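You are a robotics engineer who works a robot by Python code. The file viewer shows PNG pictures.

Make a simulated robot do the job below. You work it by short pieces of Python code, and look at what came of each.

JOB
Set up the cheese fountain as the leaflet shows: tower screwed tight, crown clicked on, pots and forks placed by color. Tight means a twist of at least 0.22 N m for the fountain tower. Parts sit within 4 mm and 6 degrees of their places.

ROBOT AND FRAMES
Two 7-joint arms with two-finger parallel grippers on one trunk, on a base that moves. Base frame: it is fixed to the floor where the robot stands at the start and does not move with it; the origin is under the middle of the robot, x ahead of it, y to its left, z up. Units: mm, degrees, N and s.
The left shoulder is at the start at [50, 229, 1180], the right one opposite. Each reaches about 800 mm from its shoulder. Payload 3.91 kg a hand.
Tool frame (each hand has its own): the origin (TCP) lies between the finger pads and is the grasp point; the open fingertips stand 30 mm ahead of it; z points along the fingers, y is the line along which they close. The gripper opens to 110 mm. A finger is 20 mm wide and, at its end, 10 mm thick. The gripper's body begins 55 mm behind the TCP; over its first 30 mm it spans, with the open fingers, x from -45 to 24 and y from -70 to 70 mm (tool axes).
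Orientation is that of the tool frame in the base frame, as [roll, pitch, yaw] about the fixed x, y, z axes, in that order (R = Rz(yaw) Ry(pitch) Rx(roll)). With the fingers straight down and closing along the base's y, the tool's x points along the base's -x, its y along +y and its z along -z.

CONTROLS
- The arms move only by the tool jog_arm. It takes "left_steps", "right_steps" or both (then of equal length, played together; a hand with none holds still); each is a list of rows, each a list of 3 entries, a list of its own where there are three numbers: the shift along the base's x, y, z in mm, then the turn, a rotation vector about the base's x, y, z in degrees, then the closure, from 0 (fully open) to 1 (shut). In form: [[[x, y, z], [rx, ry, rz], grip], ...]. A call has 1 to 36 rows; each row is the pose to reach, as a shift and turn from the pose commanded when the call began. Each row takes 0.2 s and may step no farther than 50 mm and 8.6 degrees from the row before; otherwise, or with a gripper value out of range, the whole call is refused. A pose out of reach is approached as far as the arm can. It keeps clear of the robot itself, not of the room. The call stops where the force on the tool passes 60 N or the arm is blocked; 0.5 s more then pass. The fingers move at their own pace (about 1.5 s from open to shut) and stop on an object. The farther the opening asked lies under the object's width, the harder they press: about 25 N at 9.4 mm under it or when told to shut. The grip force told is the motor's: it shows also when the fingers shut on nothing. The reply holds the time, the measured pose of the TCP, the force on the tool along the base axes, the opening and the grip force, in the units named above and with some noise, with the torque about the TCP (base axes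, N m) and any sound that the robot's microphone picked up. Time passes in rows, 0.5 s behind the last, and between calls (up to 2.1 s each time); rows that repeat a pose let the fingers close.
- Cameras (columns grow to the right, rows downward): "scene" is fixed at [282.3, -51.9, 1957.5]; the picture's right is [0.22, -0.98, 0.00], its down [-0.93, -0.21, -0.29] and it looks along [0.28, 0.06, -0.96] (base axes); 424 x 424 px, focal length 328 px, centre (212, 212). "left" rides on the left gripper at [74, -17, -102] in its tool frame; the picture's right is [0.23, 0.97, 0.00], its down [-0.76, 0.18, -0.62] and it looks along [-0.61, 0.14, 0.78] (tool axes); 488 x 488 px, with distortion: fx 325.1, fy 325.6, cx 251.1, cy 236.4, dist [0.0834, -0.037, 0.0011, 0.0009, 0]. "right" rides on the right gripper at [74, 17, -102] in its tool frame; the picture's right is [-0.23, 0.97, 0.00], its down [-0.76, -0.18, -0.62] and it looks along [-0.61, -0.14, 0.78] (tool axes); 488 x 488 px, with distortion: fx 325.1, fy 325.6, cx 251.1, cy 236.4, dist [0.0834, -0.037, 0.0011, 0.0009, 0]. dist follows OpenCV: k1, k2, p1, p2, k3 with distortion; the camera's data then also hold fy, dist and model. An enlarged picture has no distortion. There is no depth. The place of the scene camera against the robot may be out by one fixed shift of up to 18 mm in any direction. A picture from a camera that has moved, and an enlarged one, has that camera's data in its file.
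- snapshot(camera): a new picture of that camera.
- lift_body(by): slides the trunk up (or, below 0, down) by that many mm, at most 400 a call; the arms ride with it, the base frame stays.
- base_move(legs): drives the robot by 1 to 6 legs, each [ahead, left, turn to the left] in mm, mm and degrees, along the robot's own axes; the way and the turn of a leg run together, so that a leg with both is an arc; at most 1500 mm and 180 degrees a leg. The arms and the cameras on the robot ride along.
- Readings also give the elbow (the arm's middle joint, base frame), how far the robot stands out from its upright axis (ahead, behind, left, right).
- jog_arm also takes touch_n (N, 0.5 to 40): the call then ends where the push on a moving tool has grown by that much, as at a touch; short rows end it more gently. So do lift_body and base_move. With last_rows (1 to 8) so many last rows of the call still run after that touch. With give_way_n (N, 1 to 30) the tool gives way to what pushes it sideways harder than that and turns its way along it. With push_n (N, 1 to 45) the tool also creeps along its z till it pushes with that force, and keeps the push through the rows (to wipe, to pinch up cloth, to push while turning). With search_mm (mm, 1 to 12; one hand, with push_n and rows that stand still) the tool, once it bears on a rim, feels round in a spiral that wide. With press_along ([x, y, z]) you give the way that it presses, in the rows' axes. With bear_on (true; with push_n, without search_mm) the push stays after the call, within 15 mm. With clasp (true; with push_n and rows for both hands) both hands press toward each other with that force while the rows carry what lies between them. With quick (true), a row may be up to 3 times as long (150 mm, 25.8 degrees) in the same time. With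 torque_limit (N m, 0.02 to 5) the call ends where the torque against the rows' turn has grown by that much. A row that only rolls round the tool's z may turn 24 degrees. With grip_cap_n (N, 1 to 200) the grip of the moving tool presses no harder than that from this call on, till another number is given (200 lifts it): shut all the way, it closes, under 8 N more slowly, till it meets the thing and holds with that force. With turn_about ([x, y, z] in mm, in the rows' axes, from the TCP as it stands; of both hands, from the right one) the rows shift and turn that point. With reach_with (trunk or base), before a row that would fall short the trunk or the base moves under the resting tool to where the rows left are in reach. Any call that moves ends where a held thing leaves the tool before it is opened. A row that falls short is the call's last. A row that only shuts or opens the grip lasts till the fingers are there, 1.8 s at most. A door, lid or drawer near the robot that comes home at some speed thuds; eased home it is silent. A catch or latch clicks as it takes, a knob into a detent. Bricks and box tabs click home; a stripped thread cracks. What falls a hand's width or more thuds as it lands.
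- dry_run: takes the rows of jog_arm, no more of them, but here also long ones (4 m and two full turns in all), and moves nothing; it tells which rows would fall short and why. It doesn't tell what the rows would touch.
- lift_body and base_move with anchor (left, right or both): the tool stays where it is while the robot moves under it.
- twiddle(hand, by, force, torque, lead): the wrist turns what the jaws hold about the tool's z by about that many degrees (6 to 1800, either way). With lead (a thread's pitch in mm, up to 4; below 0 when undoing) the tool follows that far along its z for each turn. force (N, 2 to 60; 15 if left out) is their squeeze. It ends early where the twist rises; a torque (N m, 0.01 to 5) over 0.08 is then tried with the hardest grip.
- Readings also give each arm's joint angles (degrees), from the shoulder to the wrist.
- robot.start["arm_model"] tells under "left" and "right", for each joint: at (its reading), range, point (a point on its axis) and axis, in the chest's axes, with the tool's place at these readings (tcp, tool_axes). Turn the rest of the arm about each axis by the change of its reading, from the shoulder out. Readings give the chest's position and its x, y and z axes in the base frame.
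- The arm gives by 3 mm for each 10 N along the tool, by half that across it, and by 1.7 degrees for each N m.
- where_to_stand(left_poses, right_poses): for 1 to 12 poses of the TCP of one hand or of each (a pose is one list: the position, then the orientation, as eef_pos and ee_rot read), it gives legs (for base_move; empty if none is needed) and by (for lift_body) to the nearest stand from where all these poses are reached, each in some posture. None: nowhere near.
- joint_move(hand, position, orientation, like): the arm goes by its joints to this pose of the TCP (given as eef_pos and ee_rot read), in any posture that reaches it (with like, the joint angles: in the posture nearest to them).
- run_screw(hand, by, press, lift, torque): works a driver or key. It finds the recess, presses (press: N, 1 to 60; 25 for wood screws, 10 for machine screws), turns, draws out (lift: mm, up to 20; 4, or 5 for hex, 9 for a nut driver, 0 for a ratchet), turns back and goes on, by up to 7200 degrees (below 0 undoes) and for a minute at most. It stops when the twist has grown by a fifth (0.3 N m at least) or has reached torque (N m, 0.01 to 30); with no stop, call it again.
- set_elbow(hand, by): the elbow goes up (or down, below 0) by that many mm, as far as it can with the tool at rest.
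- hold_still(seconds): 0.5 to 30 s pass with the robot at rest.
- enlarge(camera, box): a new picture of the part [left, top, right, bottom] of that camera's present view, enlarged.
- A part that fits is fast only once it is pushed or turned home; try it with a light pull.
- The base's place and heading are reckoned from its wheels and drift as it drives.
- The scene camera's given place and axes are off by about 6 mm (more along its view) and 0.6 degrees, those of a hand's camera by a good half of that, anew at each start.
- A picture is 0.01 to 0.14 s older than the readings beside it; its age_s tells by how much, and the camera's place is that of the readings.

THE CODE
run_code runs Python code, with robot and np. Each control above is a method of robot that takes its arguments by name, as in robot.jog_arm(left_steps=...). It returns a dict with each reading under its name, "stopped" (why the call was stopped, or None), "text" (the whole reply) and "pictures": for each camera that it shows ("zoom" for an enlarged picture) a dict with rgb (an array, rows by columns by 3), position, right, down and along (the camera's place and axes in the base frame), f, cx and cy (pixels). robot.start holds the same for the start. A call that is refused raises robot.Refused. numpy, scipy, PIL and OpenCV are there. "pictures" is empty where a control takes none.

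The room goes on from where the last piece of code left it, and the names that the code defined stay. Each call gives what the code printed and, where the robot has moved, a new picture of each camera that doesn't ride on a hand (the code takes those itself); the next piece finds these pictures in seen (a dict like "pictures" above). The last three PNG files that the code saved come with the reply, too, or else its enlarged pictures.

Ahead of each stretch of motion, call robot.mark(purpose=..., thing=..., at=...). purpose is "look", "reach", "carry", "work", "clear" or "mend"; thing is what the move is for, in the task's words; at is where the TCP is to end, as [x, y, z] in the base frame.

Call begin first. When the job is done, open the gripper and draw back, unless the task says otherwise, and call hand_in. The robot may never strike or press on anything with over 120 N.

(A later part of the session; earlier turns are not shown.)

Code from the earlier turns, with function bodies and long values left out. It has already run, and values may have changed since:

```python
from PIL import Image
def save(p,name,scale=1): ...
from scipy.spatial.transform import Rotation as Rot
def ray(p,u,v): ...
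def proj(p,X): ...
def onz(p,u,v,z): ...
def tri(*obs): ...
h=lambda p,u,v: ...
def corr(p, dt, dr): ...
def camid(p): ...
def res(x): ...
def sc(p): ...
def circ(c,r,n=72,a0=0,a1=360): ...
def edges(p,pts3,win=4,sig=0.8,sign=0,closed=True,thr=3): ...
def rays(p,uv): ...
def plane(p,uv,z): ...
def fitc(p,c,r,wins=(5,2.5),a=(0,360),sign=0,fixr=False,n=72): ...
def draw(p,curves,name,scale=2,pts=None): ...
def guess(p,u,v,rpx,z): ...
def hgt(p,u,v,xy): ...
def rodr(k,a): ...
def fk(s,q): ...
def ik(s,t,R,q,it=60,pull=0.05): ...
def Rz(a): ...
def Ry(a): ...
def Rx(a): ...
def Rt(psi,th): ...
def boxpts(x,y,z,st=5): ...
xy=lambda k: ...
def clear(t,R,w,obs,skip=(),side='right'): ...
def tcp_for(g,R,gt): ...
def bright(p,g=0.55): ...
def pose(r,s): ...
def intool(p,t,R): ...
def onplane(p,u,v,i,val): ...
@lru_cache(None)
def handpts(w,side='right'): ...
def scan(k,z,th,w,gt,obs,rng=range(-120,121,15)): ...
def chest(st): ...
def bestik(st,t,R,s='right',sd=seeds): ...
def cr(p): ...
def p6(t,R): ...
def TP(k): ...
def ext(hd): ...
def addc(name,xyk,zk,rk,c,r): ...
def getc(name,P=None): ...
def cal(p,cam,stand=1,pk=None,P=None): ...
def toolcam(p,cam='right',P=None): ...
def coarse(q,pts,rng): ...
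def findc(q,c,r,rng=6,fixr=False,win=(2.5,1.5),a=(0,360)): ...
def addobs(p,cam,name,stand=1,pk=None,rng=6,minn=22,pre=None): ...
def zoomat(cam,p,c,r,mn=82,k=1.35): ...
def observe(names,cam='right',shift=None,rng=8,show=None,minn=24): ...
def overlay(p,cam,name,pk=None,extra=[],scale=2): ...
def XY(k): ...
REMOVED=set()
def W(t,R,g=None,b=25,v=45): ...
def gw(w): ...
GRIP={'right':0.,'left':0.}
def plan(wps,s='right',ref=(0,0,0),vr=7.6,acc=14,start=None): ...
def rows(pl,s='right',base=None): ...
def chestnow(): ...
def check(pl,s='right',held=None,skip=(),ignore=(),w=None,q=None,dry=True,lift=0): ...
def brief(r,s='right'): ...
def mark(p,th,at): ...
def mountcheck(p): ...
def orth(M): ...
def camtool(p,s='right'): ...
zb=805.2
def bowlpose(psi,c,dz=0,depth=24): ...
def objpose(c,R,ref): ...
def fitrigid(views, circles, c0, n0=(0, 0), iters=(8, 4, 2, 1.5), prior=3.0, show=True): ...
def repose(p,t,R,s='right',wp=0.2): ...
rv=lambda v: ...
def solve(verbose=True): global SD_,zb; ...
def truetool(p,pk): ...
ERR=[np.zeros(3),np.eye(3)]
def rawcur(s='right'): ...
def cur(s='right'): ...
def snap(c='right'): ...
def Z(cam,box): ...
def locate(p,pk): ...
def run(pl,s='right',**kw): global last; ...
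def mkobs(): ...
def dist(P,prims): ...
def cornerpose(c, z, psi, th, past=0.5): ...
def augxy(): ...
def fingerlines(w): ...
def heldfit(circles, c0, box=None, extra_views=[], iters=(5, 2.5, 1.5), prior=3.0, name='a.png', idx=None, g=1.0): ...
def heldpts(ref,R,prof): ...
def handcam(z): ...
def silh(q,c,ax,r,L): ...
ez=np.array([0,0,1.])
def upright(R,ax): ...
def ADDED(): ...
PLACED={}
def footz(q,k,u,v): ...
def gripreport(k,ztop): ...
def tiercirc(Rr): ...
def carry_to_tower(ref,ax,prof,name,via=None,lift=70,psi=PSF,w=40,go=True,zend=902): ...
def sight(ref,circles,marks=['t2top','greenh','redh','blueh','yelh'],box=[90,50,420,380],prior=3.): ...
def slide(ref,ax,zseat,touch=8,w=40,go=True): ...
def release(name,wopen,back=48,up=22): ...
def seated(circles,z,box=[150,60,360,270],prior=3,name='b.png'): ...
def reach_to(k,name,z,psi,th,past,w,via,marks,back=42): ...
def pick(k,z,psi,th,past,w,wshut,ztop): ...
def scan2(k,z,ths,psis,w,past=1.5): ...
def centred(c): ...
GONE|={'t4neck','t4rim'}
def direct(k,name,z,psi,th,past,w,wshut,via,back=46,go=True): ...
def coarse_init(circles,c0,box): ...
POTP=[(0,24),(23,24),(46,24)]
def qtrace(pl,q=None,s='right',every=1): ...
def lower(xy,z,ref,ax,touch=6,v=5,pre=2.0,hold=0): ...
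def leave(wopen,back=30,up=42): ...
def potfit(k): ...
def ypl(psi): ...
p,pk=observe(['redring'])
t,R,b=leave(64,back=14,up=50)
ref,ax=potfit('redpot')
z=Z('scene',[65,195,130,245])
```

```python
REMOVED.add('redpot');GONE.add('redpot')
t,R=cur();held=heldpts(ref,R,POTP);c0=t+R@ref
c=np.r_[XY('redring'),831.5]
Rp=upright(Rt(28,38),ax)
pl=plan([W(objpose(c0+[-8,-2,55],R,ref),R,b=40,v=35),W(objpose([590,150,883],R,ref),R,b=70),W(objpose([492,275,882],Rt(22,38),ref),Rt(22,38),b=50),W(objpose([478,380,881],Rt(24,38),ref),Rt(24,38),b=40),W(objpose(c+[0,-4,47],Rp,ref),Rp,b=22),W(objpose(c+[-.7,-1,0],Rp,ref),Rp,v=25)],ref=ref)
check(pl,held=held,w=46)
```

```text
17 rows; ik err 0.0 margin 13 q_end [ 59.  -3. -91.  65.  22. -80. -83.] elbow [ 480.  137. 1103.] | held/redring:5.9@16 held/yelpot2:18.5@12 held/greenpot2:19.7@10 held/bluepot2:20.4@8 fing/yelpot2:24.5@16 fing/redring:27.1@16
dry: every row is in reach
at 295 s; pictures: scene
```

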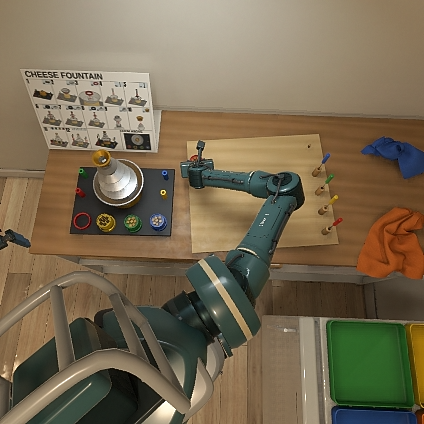

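```python
mark('carry','red pot',objpose(np.r_[XY('redring'),811.6],Rp,ref))
run(pl)
p,pk=observe(['redh','greenh']);solve(False)
try: locate(p,pk)
except Exception as e: print('no locate',e)
t,R=cur();print('pot bottom',(t+R@ref).round(1),'ring',XY('redring'))
save(p,'a.png',2)
```

```text
t 299.1 stop None tcp [465.3 459.4 882.7] w 46.4 gf 24.9 F [0.1, 0.5, -0.6] T [0.0, 0.02, 0.02] q [58.4, -2.7, -90.0, 64.9, 21.9, -80.3, -83.7] elb [480.9, 135.7, 1101.2] chest [121.7, 46.5, 1263.8]
  >> right joints allow a turn about the tool's z of: [220.0, -110.0]
  err [ 0.3 -0.4  0.2] [ 0.09  0.16 -0.04]
redh:out | greenh:out
obs 273 bad [('t4rim', 'scene', None, 1.0)] zb 806.7 F [622.9 360.1] right [ 0.12 -4.65 -0.94  0.14 -0.06 -0.01]
no locate 'pk54'
pot bottom [476.7 466.3 831.4] ring [477.57297318 467.30473077]
at 299 s; pictures: scene, a.png
```

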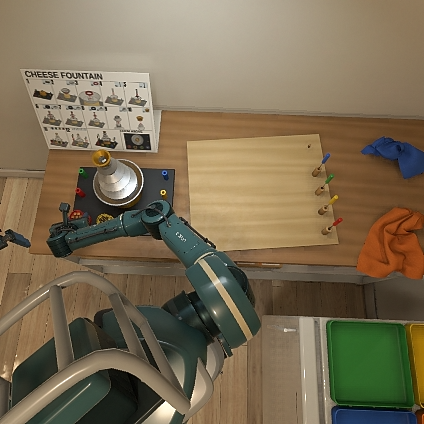

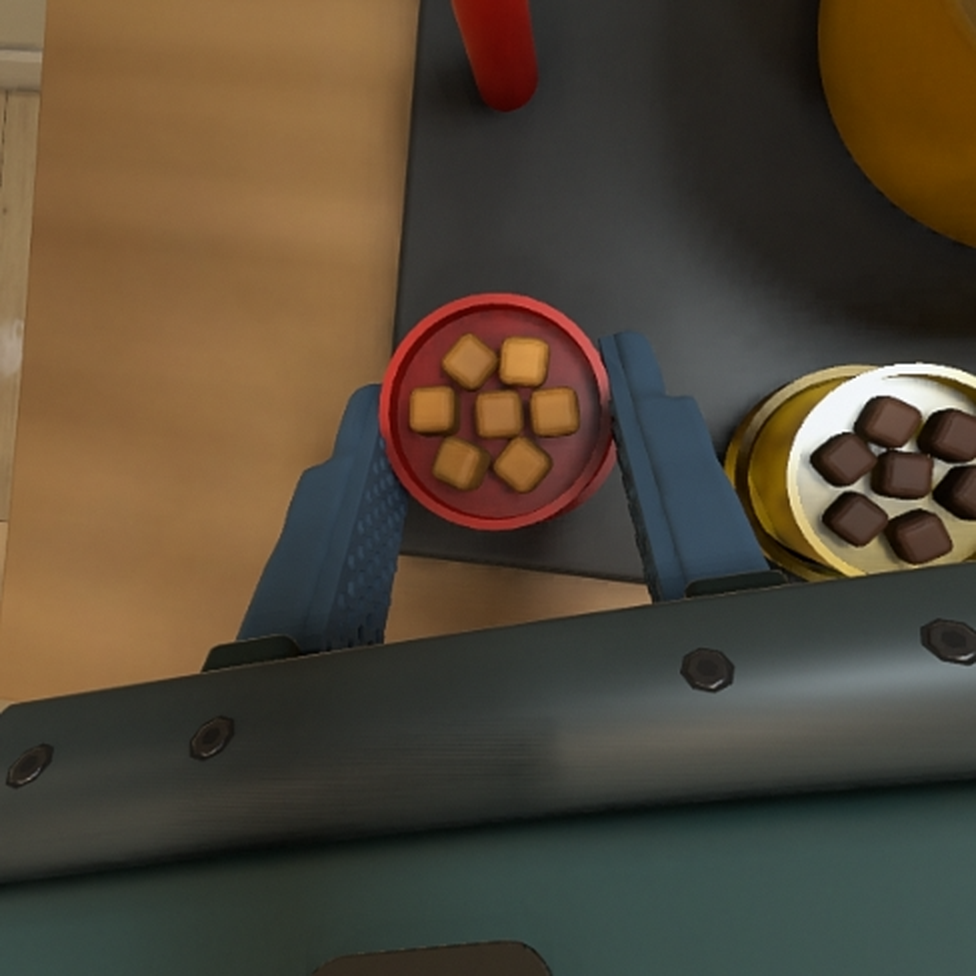

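```python
def ncam(box=None):
    t,R=cur();z=Z('right',box);m=toolcam(z);q=dict(m);q['position']=t+R@m['position']
    for k in('right','down','along'):q[k]=R@m[k]
    return q
q=ncam([220,0,488,290])
cv=[circ(np.r_[XY('redring'),825.9],29,60),circ(np.r_[XY('yelring'),825.9],29,60),circ(np.r_[XY('redh'),811.8],9,30)]
draw(q,cv,'a.png')
```

```text
at 299 s; pictures: a.png
```

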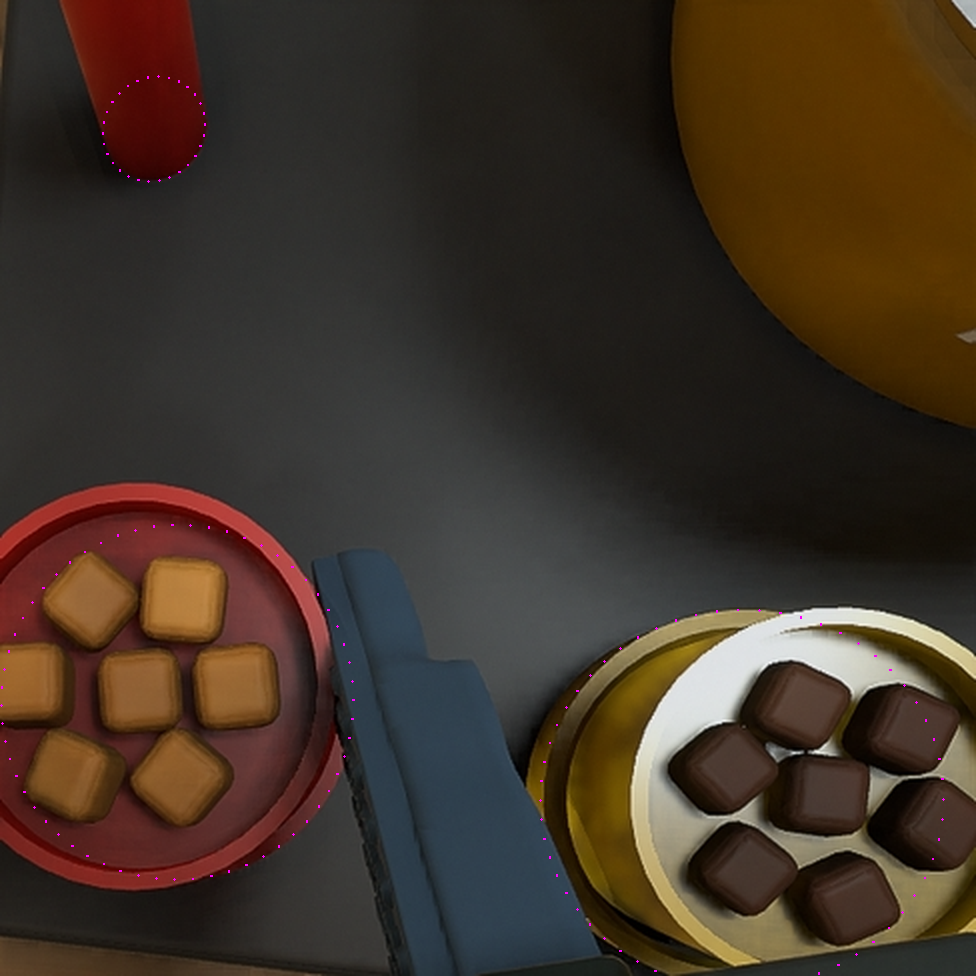

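```python
lower(XY('redring')+[-.2,-.2],810.2,ref,ax,pre=3)
p=snap();save(p,'a.png',2)
```

```text
t 300.5 stop None tcp [465.8 462.  863.4] w 46.4 gf 25.1 F [-0.7, -1.5, 5.8] T [-0.04, 0.0, 0.0] q [56.8, -4.3, -91.0, 60.5, 20.4, -77.2, -83.3] elb [471.5, 139.6, 1097.5] chest [121.5, 46.1, 1263.9]
  >> right joints allow a turn about the tool's z of: [220.0, -110.0]
  err [0.  1.7 1.9] [ 0.04 -0.27 -0.08]
bottom [477.6 468.8 812.2] tilt 0.28
at 301 s; pictures: scene, a.png
```

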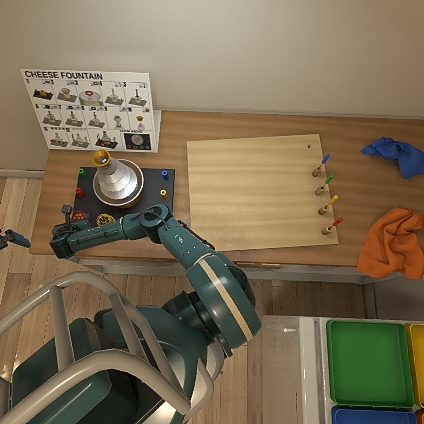

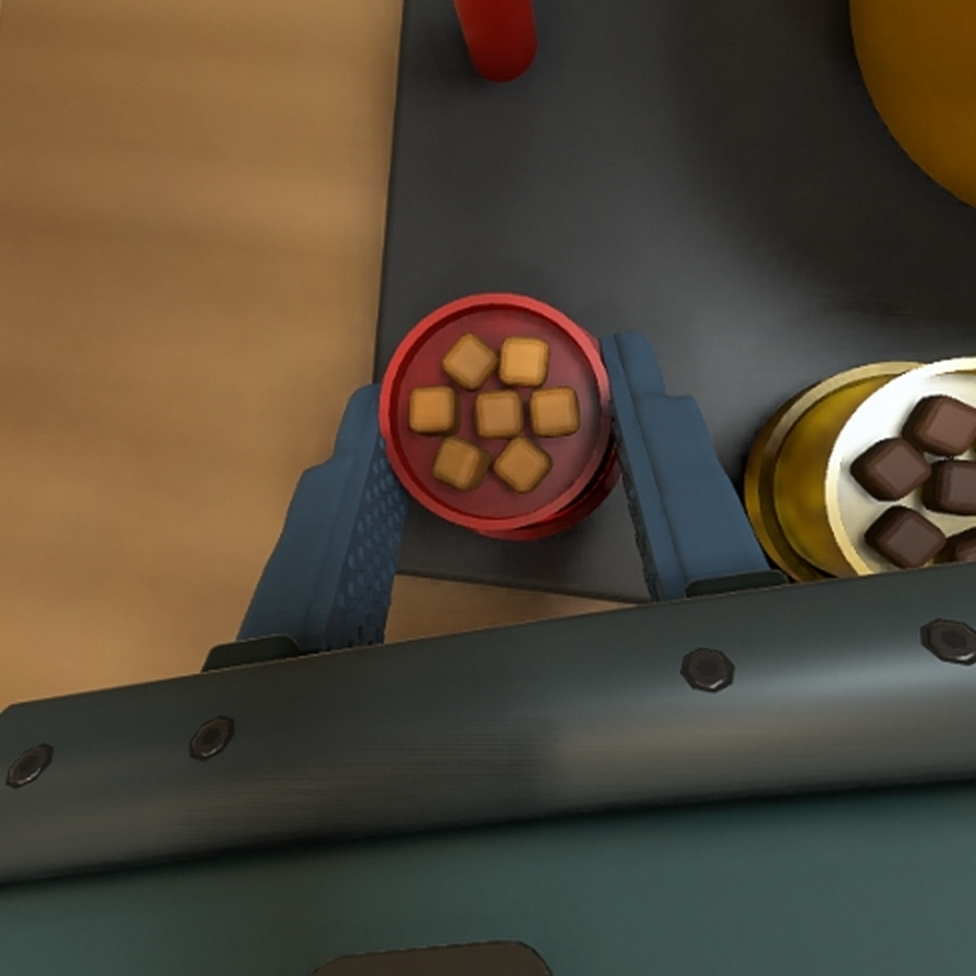

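```python
PLACED['redpot2']=[(XY('redring'),24,24,811.6,862)]
SF={}
s=cal(snap('scene'),'scene')
ims=[]
for k in ('blue','green','yel','red'):
    u,v=proj(s,np.array([np.r_[XY(k+'stand'),zb+105]]))[0]
    z=Z('scene',[int(u-18),int(v-18),int(u+18),int(v+18)]);SF[k]=z;ims.append(np.array(Image.fromarray(z['rgb'].astype(np.uint8)).resize((640,640),Image.LANCZOS)))
Image.fromarray(np.vstack([np.hstack(ims[:2]),np.hstack(ims[2:])])).save('a.png')
save(robot.snapshot(camera='left')['pictures']['left'],'b.png',2)
```

```text
at 301 s; pictures: a.png, b.png
```

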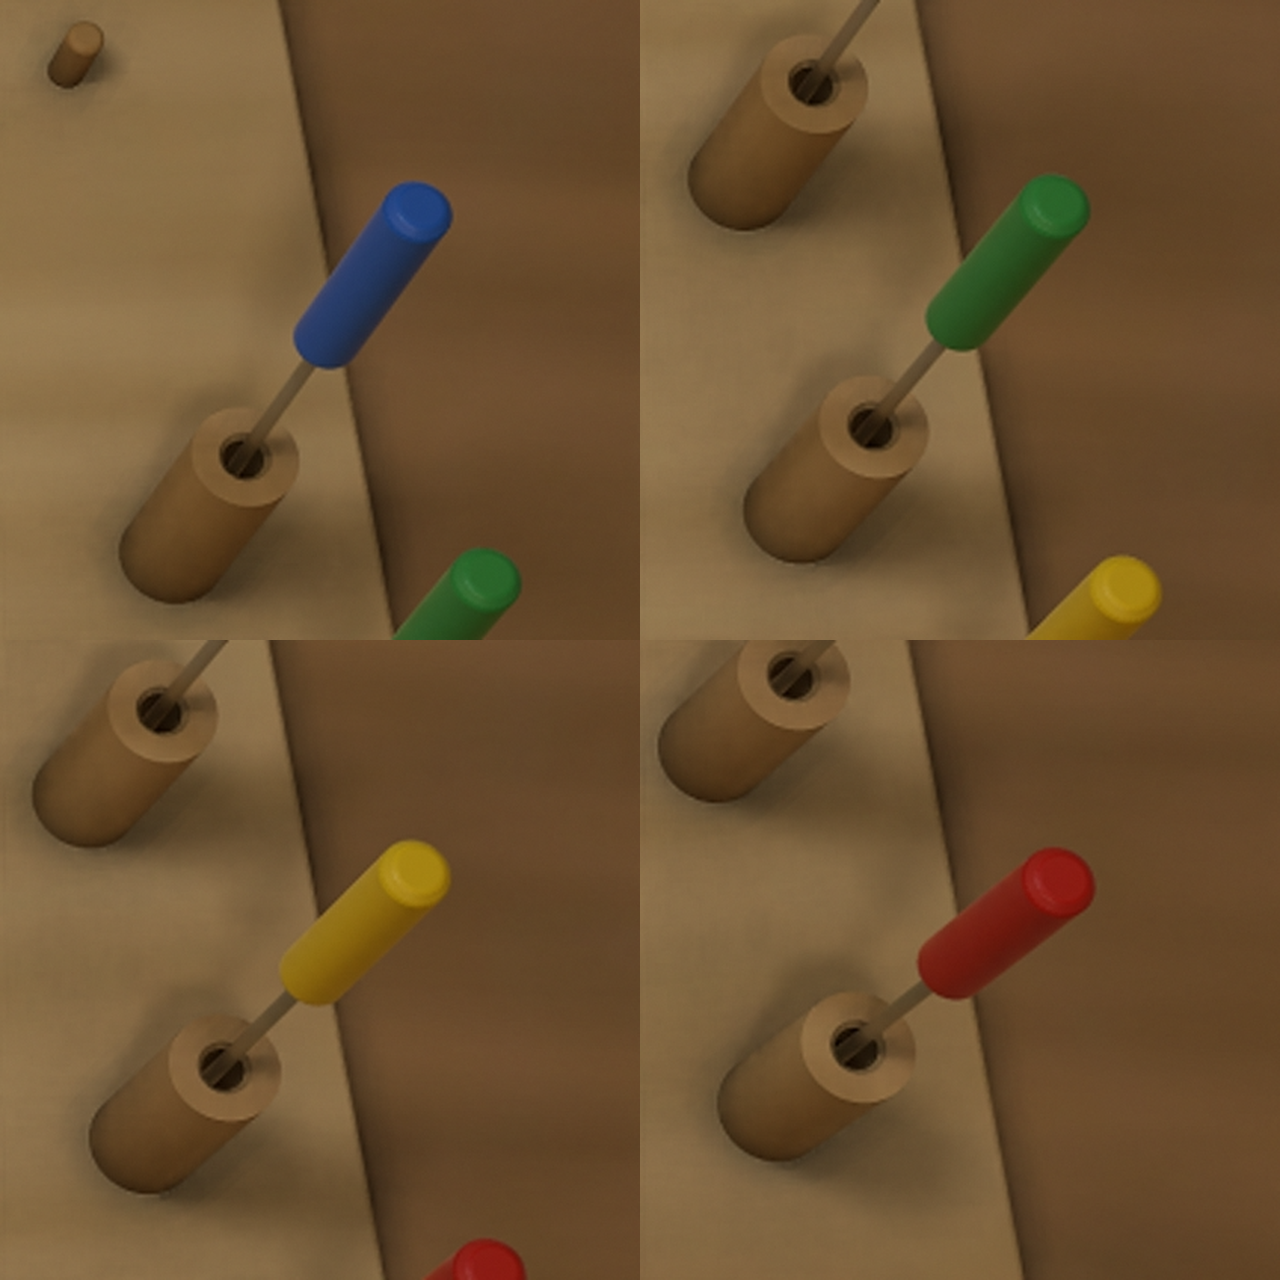

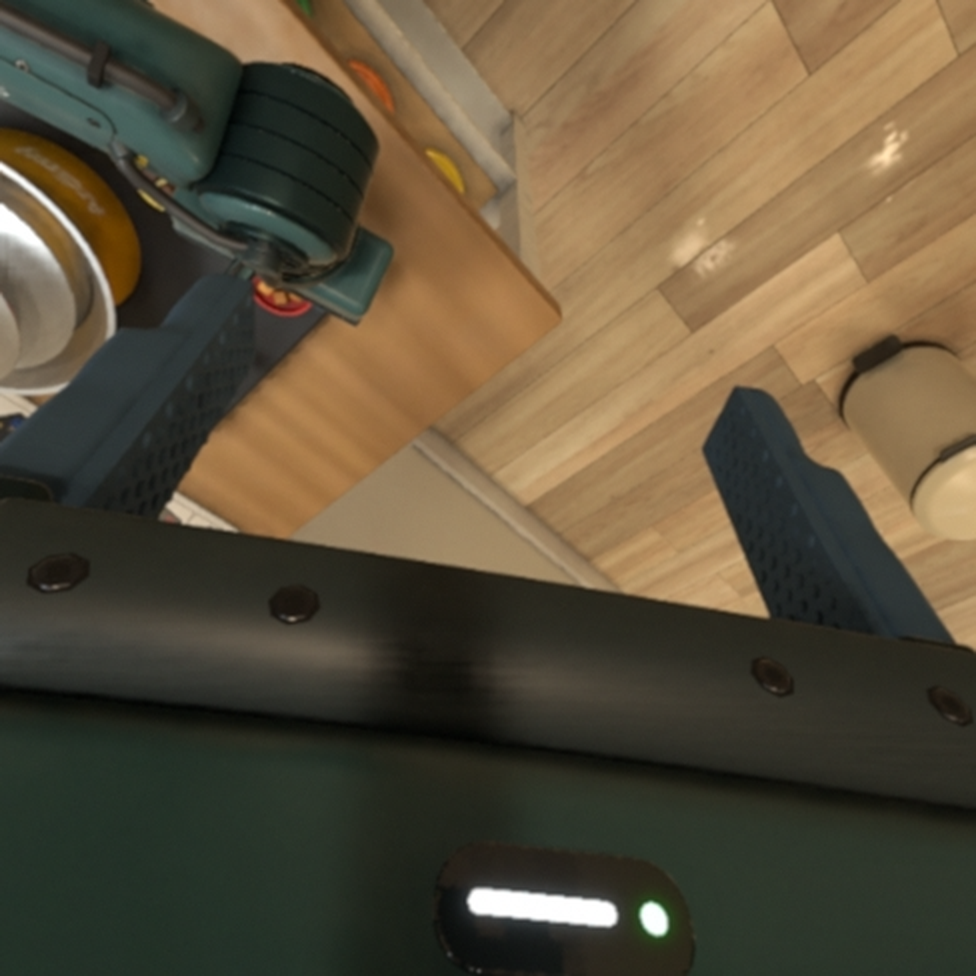

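```python
GT=np.array([0,-.35,10.]);LG=125.
def forkpose(base,psi,th,Rl=np.eye(3)):
    R=Rl@Rt(psi,th);return np.array(base,float)+Rl[:,2]*LG-R@GT,R
c_,Rc_=chestnow()
def armclear(t,R,q0,w,skip):
    q=np.array(q0,float)
    for _ in range(6): q,err,m=ik('right',Rc_.T@(t-c_),Rc_.T@R,q,it=15,pull=0.01)
    P=fk('right',q)[2]@Rc_.T+c_;arm=np.r_[np.linspace(P[1],P[3],8),np.linspace(P[3],P[5],12)]
    f,b=handpts(w);X=np.r_[f,b]@R.T+t
    O={k:v for k,v in mkobs().items() if k not in skip}
    da=min((dist(arm,v)-55,k) for k,v in O.items());dh=min((dist(X,v),k) for k,v in O.items())
    return f'e{err:.0f} m{m:.0f} j4:{q[3]:.0f} a{da[0]:.0f} h{dh[0]:.0f}{dh[1][:5]}'
for hk,q0 in (('greenh',[60,0,-90,40,20,-60,-90]),('redh',[60,0,-90,40,20,-60,-90]),('blueh',[55,45,-90,100,20,-80,-80]),('yelh',[55,45,-90,100,20,-80,-80])):
    for th in (45,55,65):
        print(hk,th,' | '.join(f'{psi}: '+armclear(*forkpose(np.r_[XY(hk),813],psi,th),q0,34,(hk,)) for psi in (10,25,40,55)))
```

```text
greenh 45 10: e16 m1 j4:6 a73 h44tower | 25: e0 m15 j4:31 a38 h30tower | 40: e0 m26 j4:45 a9 h14tower | 55: e0 m32 j4:51 a-20 h1tower
greenh 55 10: e14 m0 j4:7 a87 h40tower | 25: e0 m17 j4:36 a50 h24tower | 40: e0 m28 j4:50 a22 h3tower | 55: e0 m35 j4:56 a-6 h-6tower
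greenh 65 10: e37 m7 j4:19 a74 h38tower | 25: e0 m16 j4:35 a61 h20tower | 40: e0 m28 j4:51 a29 h3tower | 55: e0 m36 j4:58 a-5 h-8tower
redh 45 10: e0 m9 j4:34 a106 h41bowl | 25: e0 m20 j4:53 a82 h43bowl | 40: e0 m28 j4:63 a64 h36tower | 55: e0 m34 j4:68 a42 h19tower
redh 55 10: e0 m7 j4:33 a123 h42bowl | 25: e0 m20 j4:54 a97 h44bowl | 40: e0 m29 j4:66 a79 h30tower | 55: e0 m36 j4:72 a57 h16tower
redh 65 10: e0 m3 j4:27 a116 h42bowl | 25: e0 m19 j4:53 a110 h46bowl | 40: e0 m29 j4:66 a89 h28tower | 55: e0 m37 j4:73 a63 h10tower
blueh 45 10: e0 m32 j4:102 a87 h41tower | 25: e0 m38 j4:106 a118 h52bowl | 40: e0 m37 j4:107 a146 h50bowl | 55: e0 m39 j4:105 a169 h50bowl
blueh 55 10: e0 m29 j4:103 a97 h36tower | 25: e0 m37 j4:107 a130 h53bowl | 40: e0 m36 j4:108 a149 h50bowl | 55: e0 m38 j4:106 a167 h49bowl
blueh 65 10: e0 m26 j4:101 a99 h34tower | 25: e0 m38 j4:106 a109 h50bowl | 40: e0 m36 j4:108 a123 h51bowl | 55: e0 m39 j4:105 a146 h49bowl
yelh 45 10: e0 m21 j4:114 a135 h42bowl | 25: e0 m25 j4:119 a159 h42bowl | 40: e0 m24 j4:120 a171 h43bowl | 55: e0 m25 j4:119 a180 h45bowl
yelh 55 10: e0 m17 j4:114 a140 h43bowl | 25: e0 m25 j4:119 a144 h42bowl | 40: e0 m23 j4:121 a151 h42bowl | 55: e0 m24 j4:120 a163 h45bowl
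yelh 65 10: e0 m13 j4:112 a116 h44bowl | 25: e0 m27 j4:117 a121 h42bowl | 40: e0 m25 j4:119 a131 h42bowl | 55: e0 m26 j4:118 a145 h44bowl
at 301 s; pictures: none, as the robot has not moved
```

```python
GT=np.array([0,-.35,8.]);LG=136.
for hk,q0 in (('redh',[60,0,-90,40,20,-60,-90]),('blueh',[55,45,-90,100,20,-80,-80]),('yelh',[55,45,-90,100,20,-80,-80])):
    for th in (12,18):
      for zz in (813,880):
        print(hk,th,zz,' | '.join(f'{psi}: '+armclear(*forkpose(np.r_[XY(hk),zz],psi,th),q0,34,(hk,)) for psi in (-10,10,25,40,55)))
for k in ('blue','yel','red'):
  for zz in (807,875):
    print(k,zz,' | '.join(f'{psi}: '+armclear(*forkpose(np.r_[XY(k+'stand'),zz],psi,15),[30,98,-95,95,45,-60,-40],34,(k+'fork',)) for psi in (-90,-70,-50,-30,0)))
```

```text
redh 12 813 -10: e28 m8 j4:19 a70 h46bowl | 10: e11 m2 j4:5 a76 h47bowl | 25: e2 m5 j4:10 a68 h46bowl | 40: e0 m11 j4:21 a55 h44tower | 55: e0 m15 j4:26 a46 h42tower
redh 12 880 -10: e16 m0 j4:2 a120 h68tower | 10: e0 m3 j4:7 a115 h61tower | 25: e0 m12 j4:26 a100 h61tower | 40: e0 m16 j4:32 a94 h54tower | 55: e0 m19 j4:35 a89 h51tower
redh 18 813 -10: e32 m7 j4:19 a73 h47bowl | 10: e1 m2 j4:8 a84 h47bowl | 25: e0 m13 j4:29 a62 h46bowl | 40: e0 m18 j4:37 a49 h41tower | 55: e0 m22 j4:41 a39 h37tower
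redh 18 880 -10: e32 m0 j4:2 a116 h72tower | 10: e0 m11 j4:27 a108 h63tower | 25: e0 m17 j4:38 a97 h61tower | 40: e0 m21 j4:44 a89 h53tower | 55: e0 m25 j4:47 a83 h46tower
blueh 12 813 -10: e0 m30 j4:84 a69 h52tower | 10: e0 m35 j4:87 a81 h51tower | 25: e0 m40 j4:88 a91 h54bowl | 40: e0 m38 j4:88 a100 h55bowl | 55: e0 m21 j4:88 a109 h54bowl
blueh 12 880 -10: e0 m24 j4:88 a112 h61tower | 10: e0 m29 j4:91 a121 h62tower | 25: e0 m32 j4:92 a129 h70tower | 40: e0 m36 j4:92 a136 h70tower | 55: e0 m21 j4:91 a143 h73tower
blueh 18 813 -10: e0 m29 j4:87 a59 h45tower | 10: e0 m36 j4:91 a78 h49tower | 25: e0 m42 j4:93 a92 h54bowl | 40: e0 m43 j4:93 a106 h55bowl | 55: e0 m25 j4:93 a119 h54bowl
blueh 18 880 -10: e0 m23 j4:91 a102 h54tower | 10: e0 m29 j4:95 a116 h60tower | 25: e0 m35 j4:97 a128 h70tower | 40: e0 m40 j4:97 a139 h71tower | 55: e0 m24 j4:96 a150 h77tower
yelh 12 813 -10: e0 m26 j4:101 a79 h47bowl | 10: e0 m31 j4:104 a91 h48bowl | 25: e0 m36 j4:105 a100 h47bowl | 40: e0 m39 j4:105 a108 h47bowl | 55: e0 m35 j4:105 a114 h49bowl
yelh 12 880 -10: e0 m20 j4:105 a119 h58tower | 10: e0 m25 j4:107 a129 h62tower | 25: e0 m29 j4:109 a136 h64tower | 40: e0 m33 j4:109 a142 h72tower | 55: e0 m35 j4:109 a147 h83tower
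yelh 18 813 -10: e0 m24 j4:103 a78 h46tower | 10: e0 m30 j4:107 a97 h47bowl | 25: e0 m35 j4:109 a109 h48bowl | 40: e0 m34 j4:110 a120 h47bowl | 55: e0 m35 j4:109 a129 h49bowl
yelh 18 880 -10: e0 m18 j4:107 a117 h58tower | 10: e0 m25 j4:111 a131 h63tower | 25: e0 m30 j4:113 a142 h67tower | 40: e0 m30 j4:114 a151 h78tower | 55: e0 m31 j4:113 a158 h81tower
blue 807 -90: e0 m43 j4:45 a136 h34green | -70: e0 m51 j4:53 a129 h35green | -50: e0 m55 j4:58 a123 h30green | -30: e0 m34 j4:60 a118 h30green | 0: e12 m0 j4:58 a113 h25green
blue 875 -90: e0 m34 j4:51 a196 h44green | -70: e0 m42 j4:58 a193 h43green | -50: e0 m49 j4:63 a188 h44green | -30: e0 m34 j4:65 a184 h50green | 0: e5 m0 j4:63 a180 h62green
yel 807 -90: e0 m35 j4:87 a125 h32green | -70: e0 m33 j4:91 a129 h35redfo | -50: e0 m31 j4:93 a123 h30redfo | -30: e0 m30 j4:93 a118 h30redfo | 0: e0 m28 j4:90 a113 h25redfo
yel 875 -90: e0 m27 j4:91 a189 h44redfo | -70: e0 m25 j4:95 a193 h43redfo | -50: e0 m22 j4:97 a188 h43green | -30: e0 m21 j4:97 a184 h44green | 0: e0 m17 j4:94 a181 h53green
red 807 -90: e0 m26 j4:99 a125 h32yelfo | -70: e0 m25 j4:102 a132 h35yelfo | -50: e0 m24 j4:104 a138 h35yelfo | -30: e0 m25 j4:103 a143 h37yelfo | 0: e0 m25 j4:100 a148 h48yelfo
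red 875 -90: e0 m17 j4:103 a189 h44yelfo | -70: e0 m14 j4:106 a194 h44yelfo | -50: e0 m13 j4:108 a199 h43yelfo | -30: e0 m14 j4:107 a203 h44yelfo | 0: e0 m15 j4:104 a207 h53yelfo
at 301 s; pictures: none, as the robot has not moved
```

```python
from scipy.optimize import least_squares
FL=dict(L1=105.,L2=161.,rh=6.5,rs=1.75)
def forkcurves(q,b,ax,FL,vis):
    # b: foot of the axis at board height; returns named 3D polylines that the picture should show as edges
    out={}
    out['h0'],out['h1']=silh(q,b,ax,FL['rh'],vis.get('h',(FL['L1']+5,FL['L2']-5)))
    if vis.get('s'): out['s0'],out['s1']=silh(q,b,ax,FL['rs'],vis['s'])
    v=q['position']-(b+ax*FL['L2']);v=v-(v@ax)*ax;e1=v/np.linalg.norm(v);e2=np.cross(ax,e1)
    a=np.radians(np.linspace(-70,70,30))[:,None]
    out['top']=b+ax*(FL['L2']-1.5)+(FL['rh'])*(-np.cos(a)*e1+np.sin(a)*e2)
    out['bot']=b+ax*(FL['L1']+1.5)+(FL['rh'])*(np.cos(a)*e1+np.sin(a)*e2)
    return {k:v for k,v in out.items() if k not in vis.get('no',())}
def pdist(uv,poly):
    a,b=poly[:-1],poly[1:];d=b-a;n=np.stack([d[:,1],-d[:,0]],1)/np.linalg.norm(d,axis=1)[:,None]
    i=np.argmin(np.linalg.norm(uv[:,None]-(a+b)[None]/2,axis=2),1);return np.sum((uv-a[i])*n[i],1)
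def axof(x): a=np.array([np.tan(np.radians(x[0])),np.tan(np.radians(x[1])),1]);return a/np.linalg.norm(a)
def forkfit(views,b0,l0=(0,0),free=(),wins=(2.5,1.2,.7,.5),pb=2.0,pl_=3.0,FL0=None):
    FL0=dict(FL0 or FL);x=np.r_[b0,l0,[FL0[k] for k in free]]
    def un(x): return x[:3],axof(x[3:5]),{**FL0,**dict(zip(free,x[5:]))}
    for w in wins:
        b,ax,F_=un(x);E=[]
        for q,vis in views:
            sc=q['f']/np.linalg.norm(q['position']-b-ax*120)
            for k,cv in forkcurves(q,b,ax,F_,vis).items():
                e=edges(q,cv,max(1.5,(min(w,1.2) if k[0]=='s' else w)*sc),sig=1.2,thr=.5)
                if len(e)>3: E.append((q,vis,k,e,sc))
        def f(x):
            b,ax,F_=un(x);o=[pdist(e,proj(q,forkcurves(q,b,ax,F_,vis)[k]))/sc for q,vis,k,e,sc in E]
            return np.r_[np.concatenate(o),(x[:2]-b0[:2])/pb*.3,(x[2]-b0[2])*30,(x[3:5]-l0)/pl_*.3,(x[5:]-[FL0[k] for k in free])*.05]
        s=least_squares(f,x,loss='soft_l1',f_scale=.12);x=s.x
    b,ax,F_=un(x);print('foot',b.round(1),'lean',x[3:5].round(2),'top',(b+ax*F_['L2']).round(1),{k:round(F_[k],2) for k in free},'inl',int((abs(s.fun)<.2).sum()),'/',len(s.fun))
    return b,ax,F_
FK={};ims=[]
for k,(u,v) in dict(blue=(419,211),green=(1056-640,205),yel=(417,873-640),red=(1060-640,882-640)).items():
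    q=cal(SF[k],'scene');sc=q['rgb'].shape[0]/640
    top=onz(q,np.array([[u*sc,v*sc]]),zb+161)[0] if np.ndim(onz(q,np.array([[u*sc,v*sc]]),zb+161))>1 else onz(q,np.array([[u*sc,v*sc]]),zb+161)
    l0=np.degrees(np.arctan((top[:2]-XY(k+'stand'))/136));b0=np.r_[XY(k+'stand')-25*np.tan(np.radians(l0)),zb]
    print(k,'top offset',(top[:2]-XY(k+'stand')).round(1))
    b,a_,F_=forkfit([(q,dict(s=(62,88)))],b0,l0,free=('rh','L1'),pb=.7);FK[k]=(b,a_)
    draw(q,list(forkcurves(q,b,a_,F_,dict(s=(62,88))).values()),'t.png');ims.append(np.array(Image.open('t.png').resize((640,640),Image.LANCZOS)))
Image.fromarray(np.vstack([np.hstack(ims[:2]),np.hstack(ims[2:])])).save('a.png')
import os;os.remove('t.png')
```

```text
Traceback (most recent call last):
  File "code132", line 36, in <module>
    top=onz(q,np.array([[u*sc,v*sc]]),zb+161)[0] if np.ndim(onz(q,np.array([[u*sc,v*sc]]),zb+161))>1 else onz(q,np.array([[u*sc,v*sc]]),zb+161)
                                                            ~~~^^^^^^^^^^^^^^^^^^^^^^^^^^^^^^^^^^
TypeError: onz() missing 1 required positional argument: 'z'
at 301 s; pictures: none, as the robot has not moved
```

```python
FK={};ims=[]
for k,(u,v) in dict(blue=(419,211),green=(1056-640,205),yel=(417,873-640),red=(1060-640,882-640)).items():
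    q=cal(SF[k],'scene');sc=q['rgb'].shape[0]/640
    top=np.array(onz(q,u*sc,v*sc,zb+161))
    l0=np.degrees(np.arctan((top[:2]-XY(k+'stand'))/136));b0=np.r_[XY(k+'stand')-25*np.tan(np.radians(l0)),zb]
    print(k,'top offset',(top[:2]-XY(k+'stand')).round(1))
    b,a_,F_=forkfit([(q,dict(s=(62,88)))],b0,l0,free=('rh','L1'),pb=.7);FK[k]=(b,a_)
    draw(q,list(forkcurves(q,b,a_,F_,dict(s=(62,88))).values()),'t.png');ims.append(np.array(Image.open('t.png').resize((640,640),Image.LANCZOS)))
Image.fromarray(np.vstack([np.hstack(ims[:2]),np.hstack(ims[2:])])).save('a.png')
import os;os.remove('t.png')
```

```text
blue top offset [-2.   2.6]
foot [ 855.9 -313.   806.7] lean [-0.7  1. ] top [ 853.9 -310.2  967.7] {'rh': np.float64(6.32), 'L1': np.float64(103.69)} inl 150 / 227
green top offset [-0.9  3. ]
foot [ 783.9 -335.   806.7] lean [-0.35  1.14] top [ 782.9 -331.8  967.7] {'rh': np.float64(6.35), 'L1': np.float64(103.85)} inl 145 / 227
yel top offset [-0.   3.1]
foot [ 711.9 -356.9  806.7] lean [-0.02  1.3 ] top [ 711.9 -353.2  967.7] {'rh': np.float64(6.37), 'L1': np.float64(104.22)} inl 167 / 227
red top offset [0.8 3.4]
foot [ 640.2 -378.4  806.7] lean [0.3  1.17] top [ 641.1 -375.1  967.7] {'rh': np.float64(6.3), 'L1': np.float64(103.76)} inl 181 / 216
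at 301 s; pictures: a.png
```

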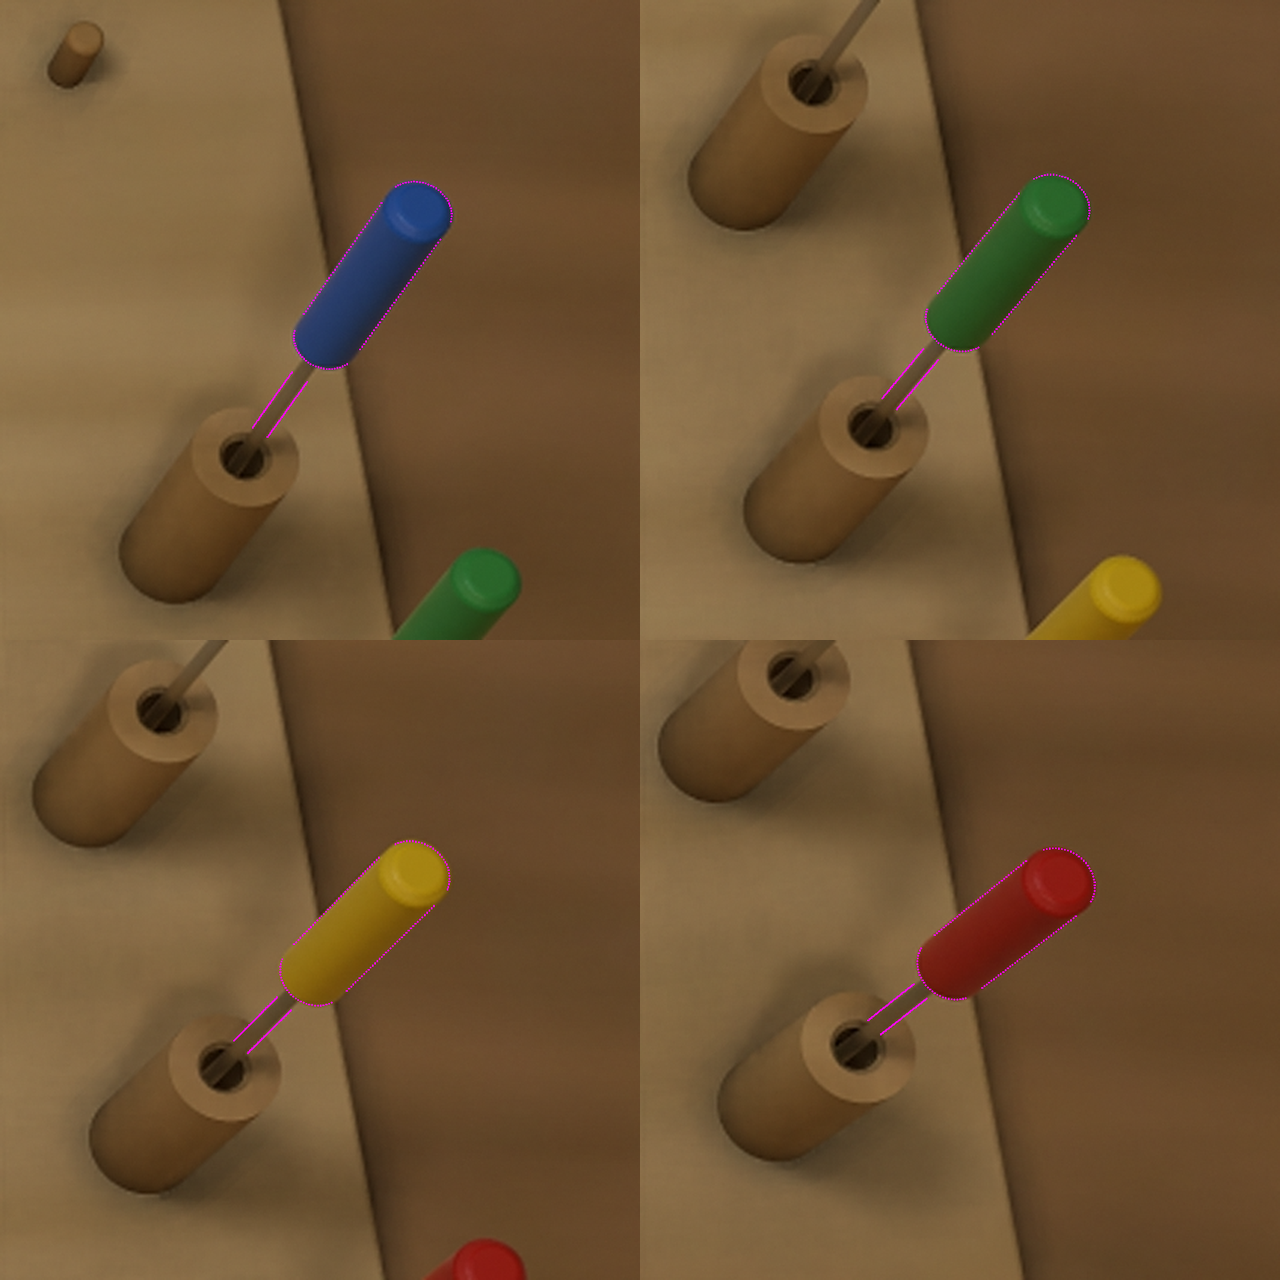

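```python
def leanR(a): 
    v=np.cross(ez,a);return Rot.from_rotvec(v/np.linalg.norm(v)*np.arcsin(np.linalg.norm(v))).as_matrix()
b,a_=FK['blue'];tg,Rg=forkpose(b,-30,15);tg=tg+(a_-ez)*LG;hov=tg+[0,0,58]
print(tg.round(1),hov.round(1))
t,R,b0=leave(64,back=12,up=50)
g0=GRIP['right'];GRIP['right']=gw(64)
wpsA=[W([478,290,930],Rt(22,38),gw(56),b=70),W([620,60,985],Rt(0,30),gw(44),b=120),W(hov+[-45,55,18],Rt(-26,17),gw(36),b=40),W(hov,Rg,gw(36))]
plA=plan([W(b0,R,gw(64),b=25,v=35)]+wpsA);GRIP['right']=g0
qtrace(plA,every=2);q=check(plA,skip=('redpot2',))
```

```text
[ 852.2 -309.9  950.4] [ 852.2 -309.9 1008.4]
0 [464. 461. 872.] [ 57.  -4. -90.  62.  21. -79. -83.] 0.0 19
2 [458. 434. 915.] [ 60.   2. -89.  78.  22. -89. -82.] 0.0 25
4 [470. 347. 924.] [ 57.  16. -90. 100.  21. -98. -75.] 0.0 17
6 [496. 264. 937.] [  56.   30.  -90.  116.   22. -102.  -70.] 0.0 13
8 [540. 190. 954.] [  56.   46.  -87.  127.   26. -101.  -67.] 0.0 14
10 [585. 116. 971.] [ 56.  63. -83. 133.  33. -95. -68.] 0.0 11
12 [631.  41. 986.] [ 56.  81. -81. 135.  40. -84. -72.] 0.0 9
14 [676. -34. 997.] [ 55.  97. -79. 130.  49. -72. -80.] 0.0 14
16 [ 721. -109. 1007.] [ 55. 106. -79. 121.  61. -62. -92.] 0.0 23
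18 [ 765. -185. 1017.] [  55.  110.  -79.  106.   75.  -57. -108.] 0.0 37
20 [ 812. -259. 1023.] [  55.  108.  -79.   86.   87.  -58. -124.] 0.0 39
22 [ 847. -303. 1011.] [  55.  101.  -80.   68.   94.  -59. -135.] 0.0 37
23 [ 852. -310. 1008.] [  55.  100.  -80.   65.   95.  -59. -137.] 0.0 35
24 rows; ik err 0.0 margin 9 q_end [  55.  100.  -80.   65.   95.  -59. -137.] elbow [ 525. -310. 1286.] | fing/bluefork:12.9@23 fing/yelpot2:15.1@0 fing/redring:16.6@0 fing/yelring:26.4@0 fing/bowl:31.7@3 fing/greenpot2:33.3@4
dry: every row is in reach
at 301 s; pictures: scene
```

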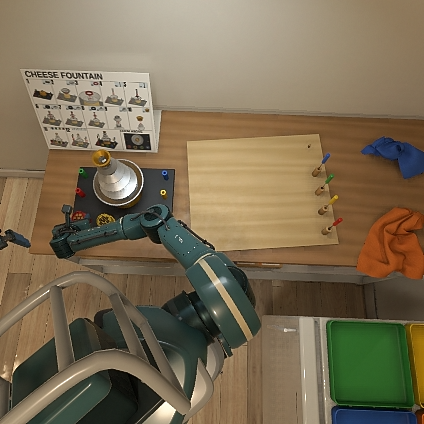

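```python
release('red pot',64,back=12,up=50)
ERR[0]=np.array([.3,0,0]);ERR[1]=np.eye(3)
PSI=-40
tg,Rg=forkpose(b,PSI,15);tg=tg+(a_-ez)*LG;hov=tg+[0,0,56]
pl=plan([W([478,290,930],Rt(22,38),gw(56),b=70),W([630,55,982],Rt(-3,29),gw(44),b=120),W(hov+[-42,58,16],Rt(PSI+4,17),gw(36),b=40),W(hov,Rg,gw(36))]);check(pl)
mark('reach','blue fork',tg);run(pl)
p,pk=observe(['bluestand','greenstand']);solve(False)
try: locate(p,pk)
except Exception as e: print('no locate',e)
save(p,'a.png',2)
z=Z('scene',[65,195,175,245]);save(z,'b.png',2)
```

```text
t 302.6 stop None tcp [455.1 456.  911.4] w 64.6 gf 0.1 F [0.0, -0.2, 0.6] T [-0.02, -0.03, 0.02] q [59.9, -1.7, -88.7, 70.9, 22.5, -85.7, -83.4] elb [486.2, 136.4, 1109.0] chest [121.6, 46.5, 1263.8]
  >> right joints allow a turn about the tool's z of: [200.0, -110.0]
  err [-0.1 -0.4 -2. ] [-0.05  0.09 -0.  ]
23 rows; ik err 0.0 margin 11 q_end [  55.   99.  -79.   64.   93.  -62. -125.] elbow [ 530. -306. 1283.] | fing/bluefork:11.9@22 fing/redpot2:21.2@0 fing/yelpot2:23.1@1 fing/bowl:31.4@2 fing/greenpot2:32.6@3 fing/greenfork:37.0@20
dry: every row is in reach
t 307.7 stop None tcp [ 853.3 -310.2 1005.7] w 35.9 gf 0.1 F [0.5, -0.4, -0.1] T [0.03, 0.03, -0.01] q [53.3, 98.5, -78.0, 63.5, 93.4, -61.5, -126.0] elb [532.7, -302.4, 1281.6] chest [121.5, 46.5, 1263.4]
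  >> right joints allow a turn about the tool's z of: [290.0, -40.0]
  err [ 1.2 -0.6 -0.7] [-0.01  0.14  0.07]
bluestand:[-0.2  0.4] dr-0.01 n51 | greenstand:[0.  0.4] dr-0.01 n55
obs 275 bad [('t4rim', 'scene', None, 1.0)] zb 806.7 F [622.9 360.1] right [ 0.12 -4.64 -0.95  0.14 -0.06 -0.01]
local error [ 0.16 -0.51  0.07] [ 0.    0.02 -0.04] sd [0.45 0.47 0.49 0.09 0.09 0.08]
at 308 s; pictures: scene, a.png, b.png
```

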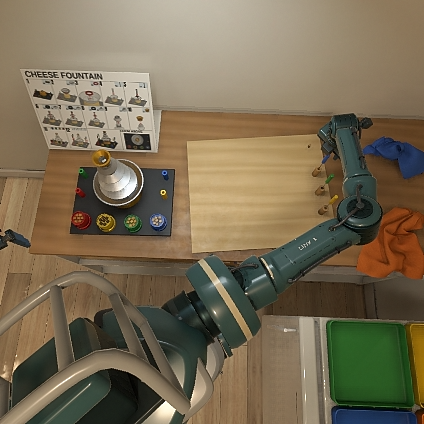

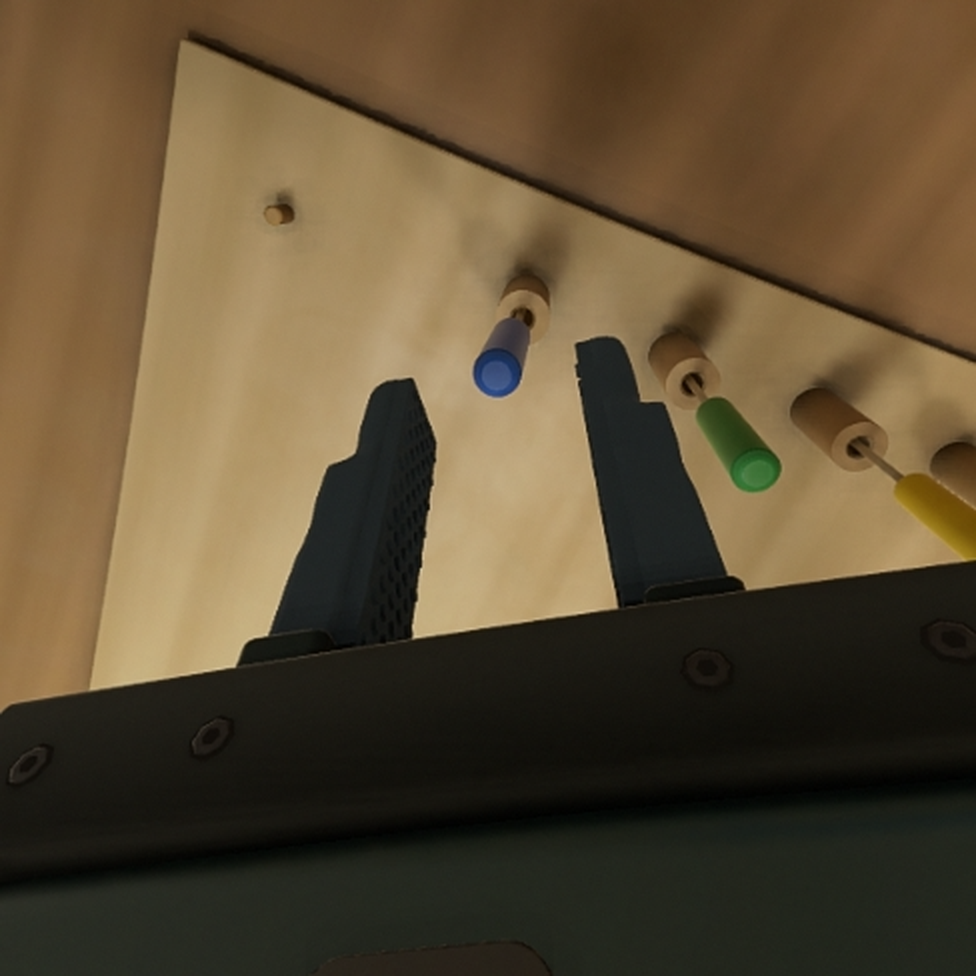

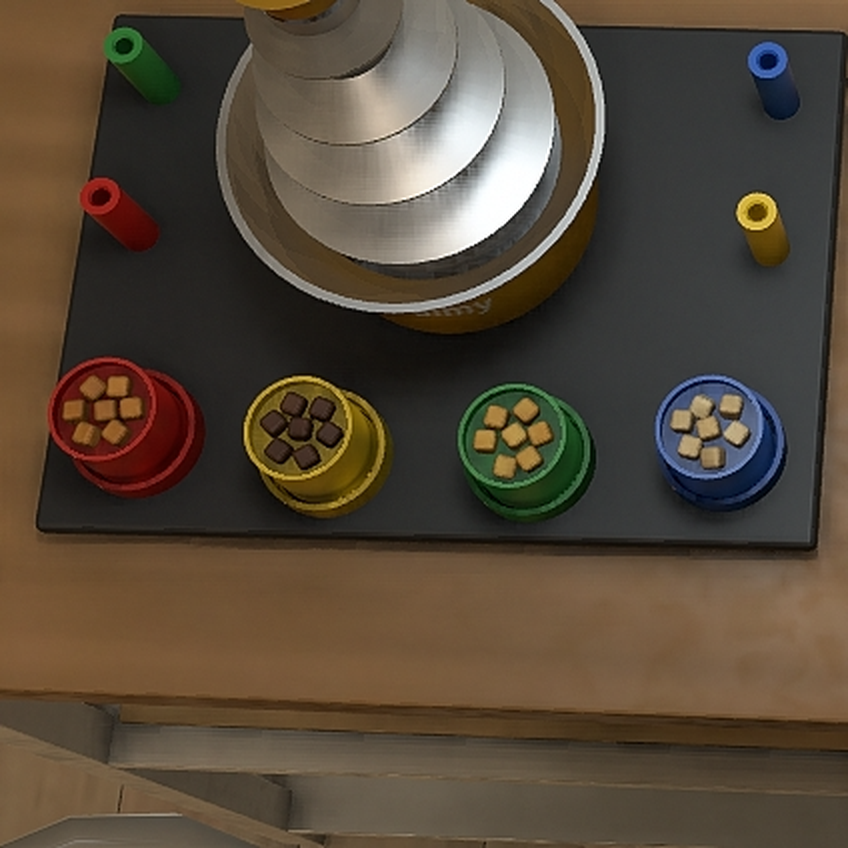

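```python
HB=handcam(Z('right',[215,120,305,210]));HG=handcam(Z('right',[310,155,410,255]))
r=forkfit([(cal(SF['blue'],'scene'),dict(s=(62,88))),(HB,dict(s=(52,62),no=('s0','s1')))],FK['blue'][0],(-.7,1.),free=('rh','L1','L2'),pb=1)
draw(HB,list(forkcurves(HB,*r,dict(s=(50,70))).values()),'a.png')
r2=forkfit([(cal(SF['green'],'scene'),dict(s=(62,88))),(HG,dict(s=(52,72)))],FK['green'][0],(-.35,1.1),free=('rh','L1','L2'),pb=1)
draw(HG,list(forkcurves(HG,*r2,dict(s=(50,72))).values()),'b.png')
```

```text
foot [ 858.1 -314.   806.7] lean [-1.08  1.15] top [ 855.1 -310.8  965.6] {'rh': np.float64(6.34), 'L1': np.float64(100.93), 'L2': np.float64(158.92)} inl 173 / 278
foot [ 783.5 -334.7  806.7] lean [ 2.15 -0.26] top [ 789.1 -335.3  956.1] {'rh': np.float64(6.39), 'L1': np.float64(95.61), 'L2': np.float64(149.49)} inl 348 / 444
at 308 s; pictures: a.png, b.png
```

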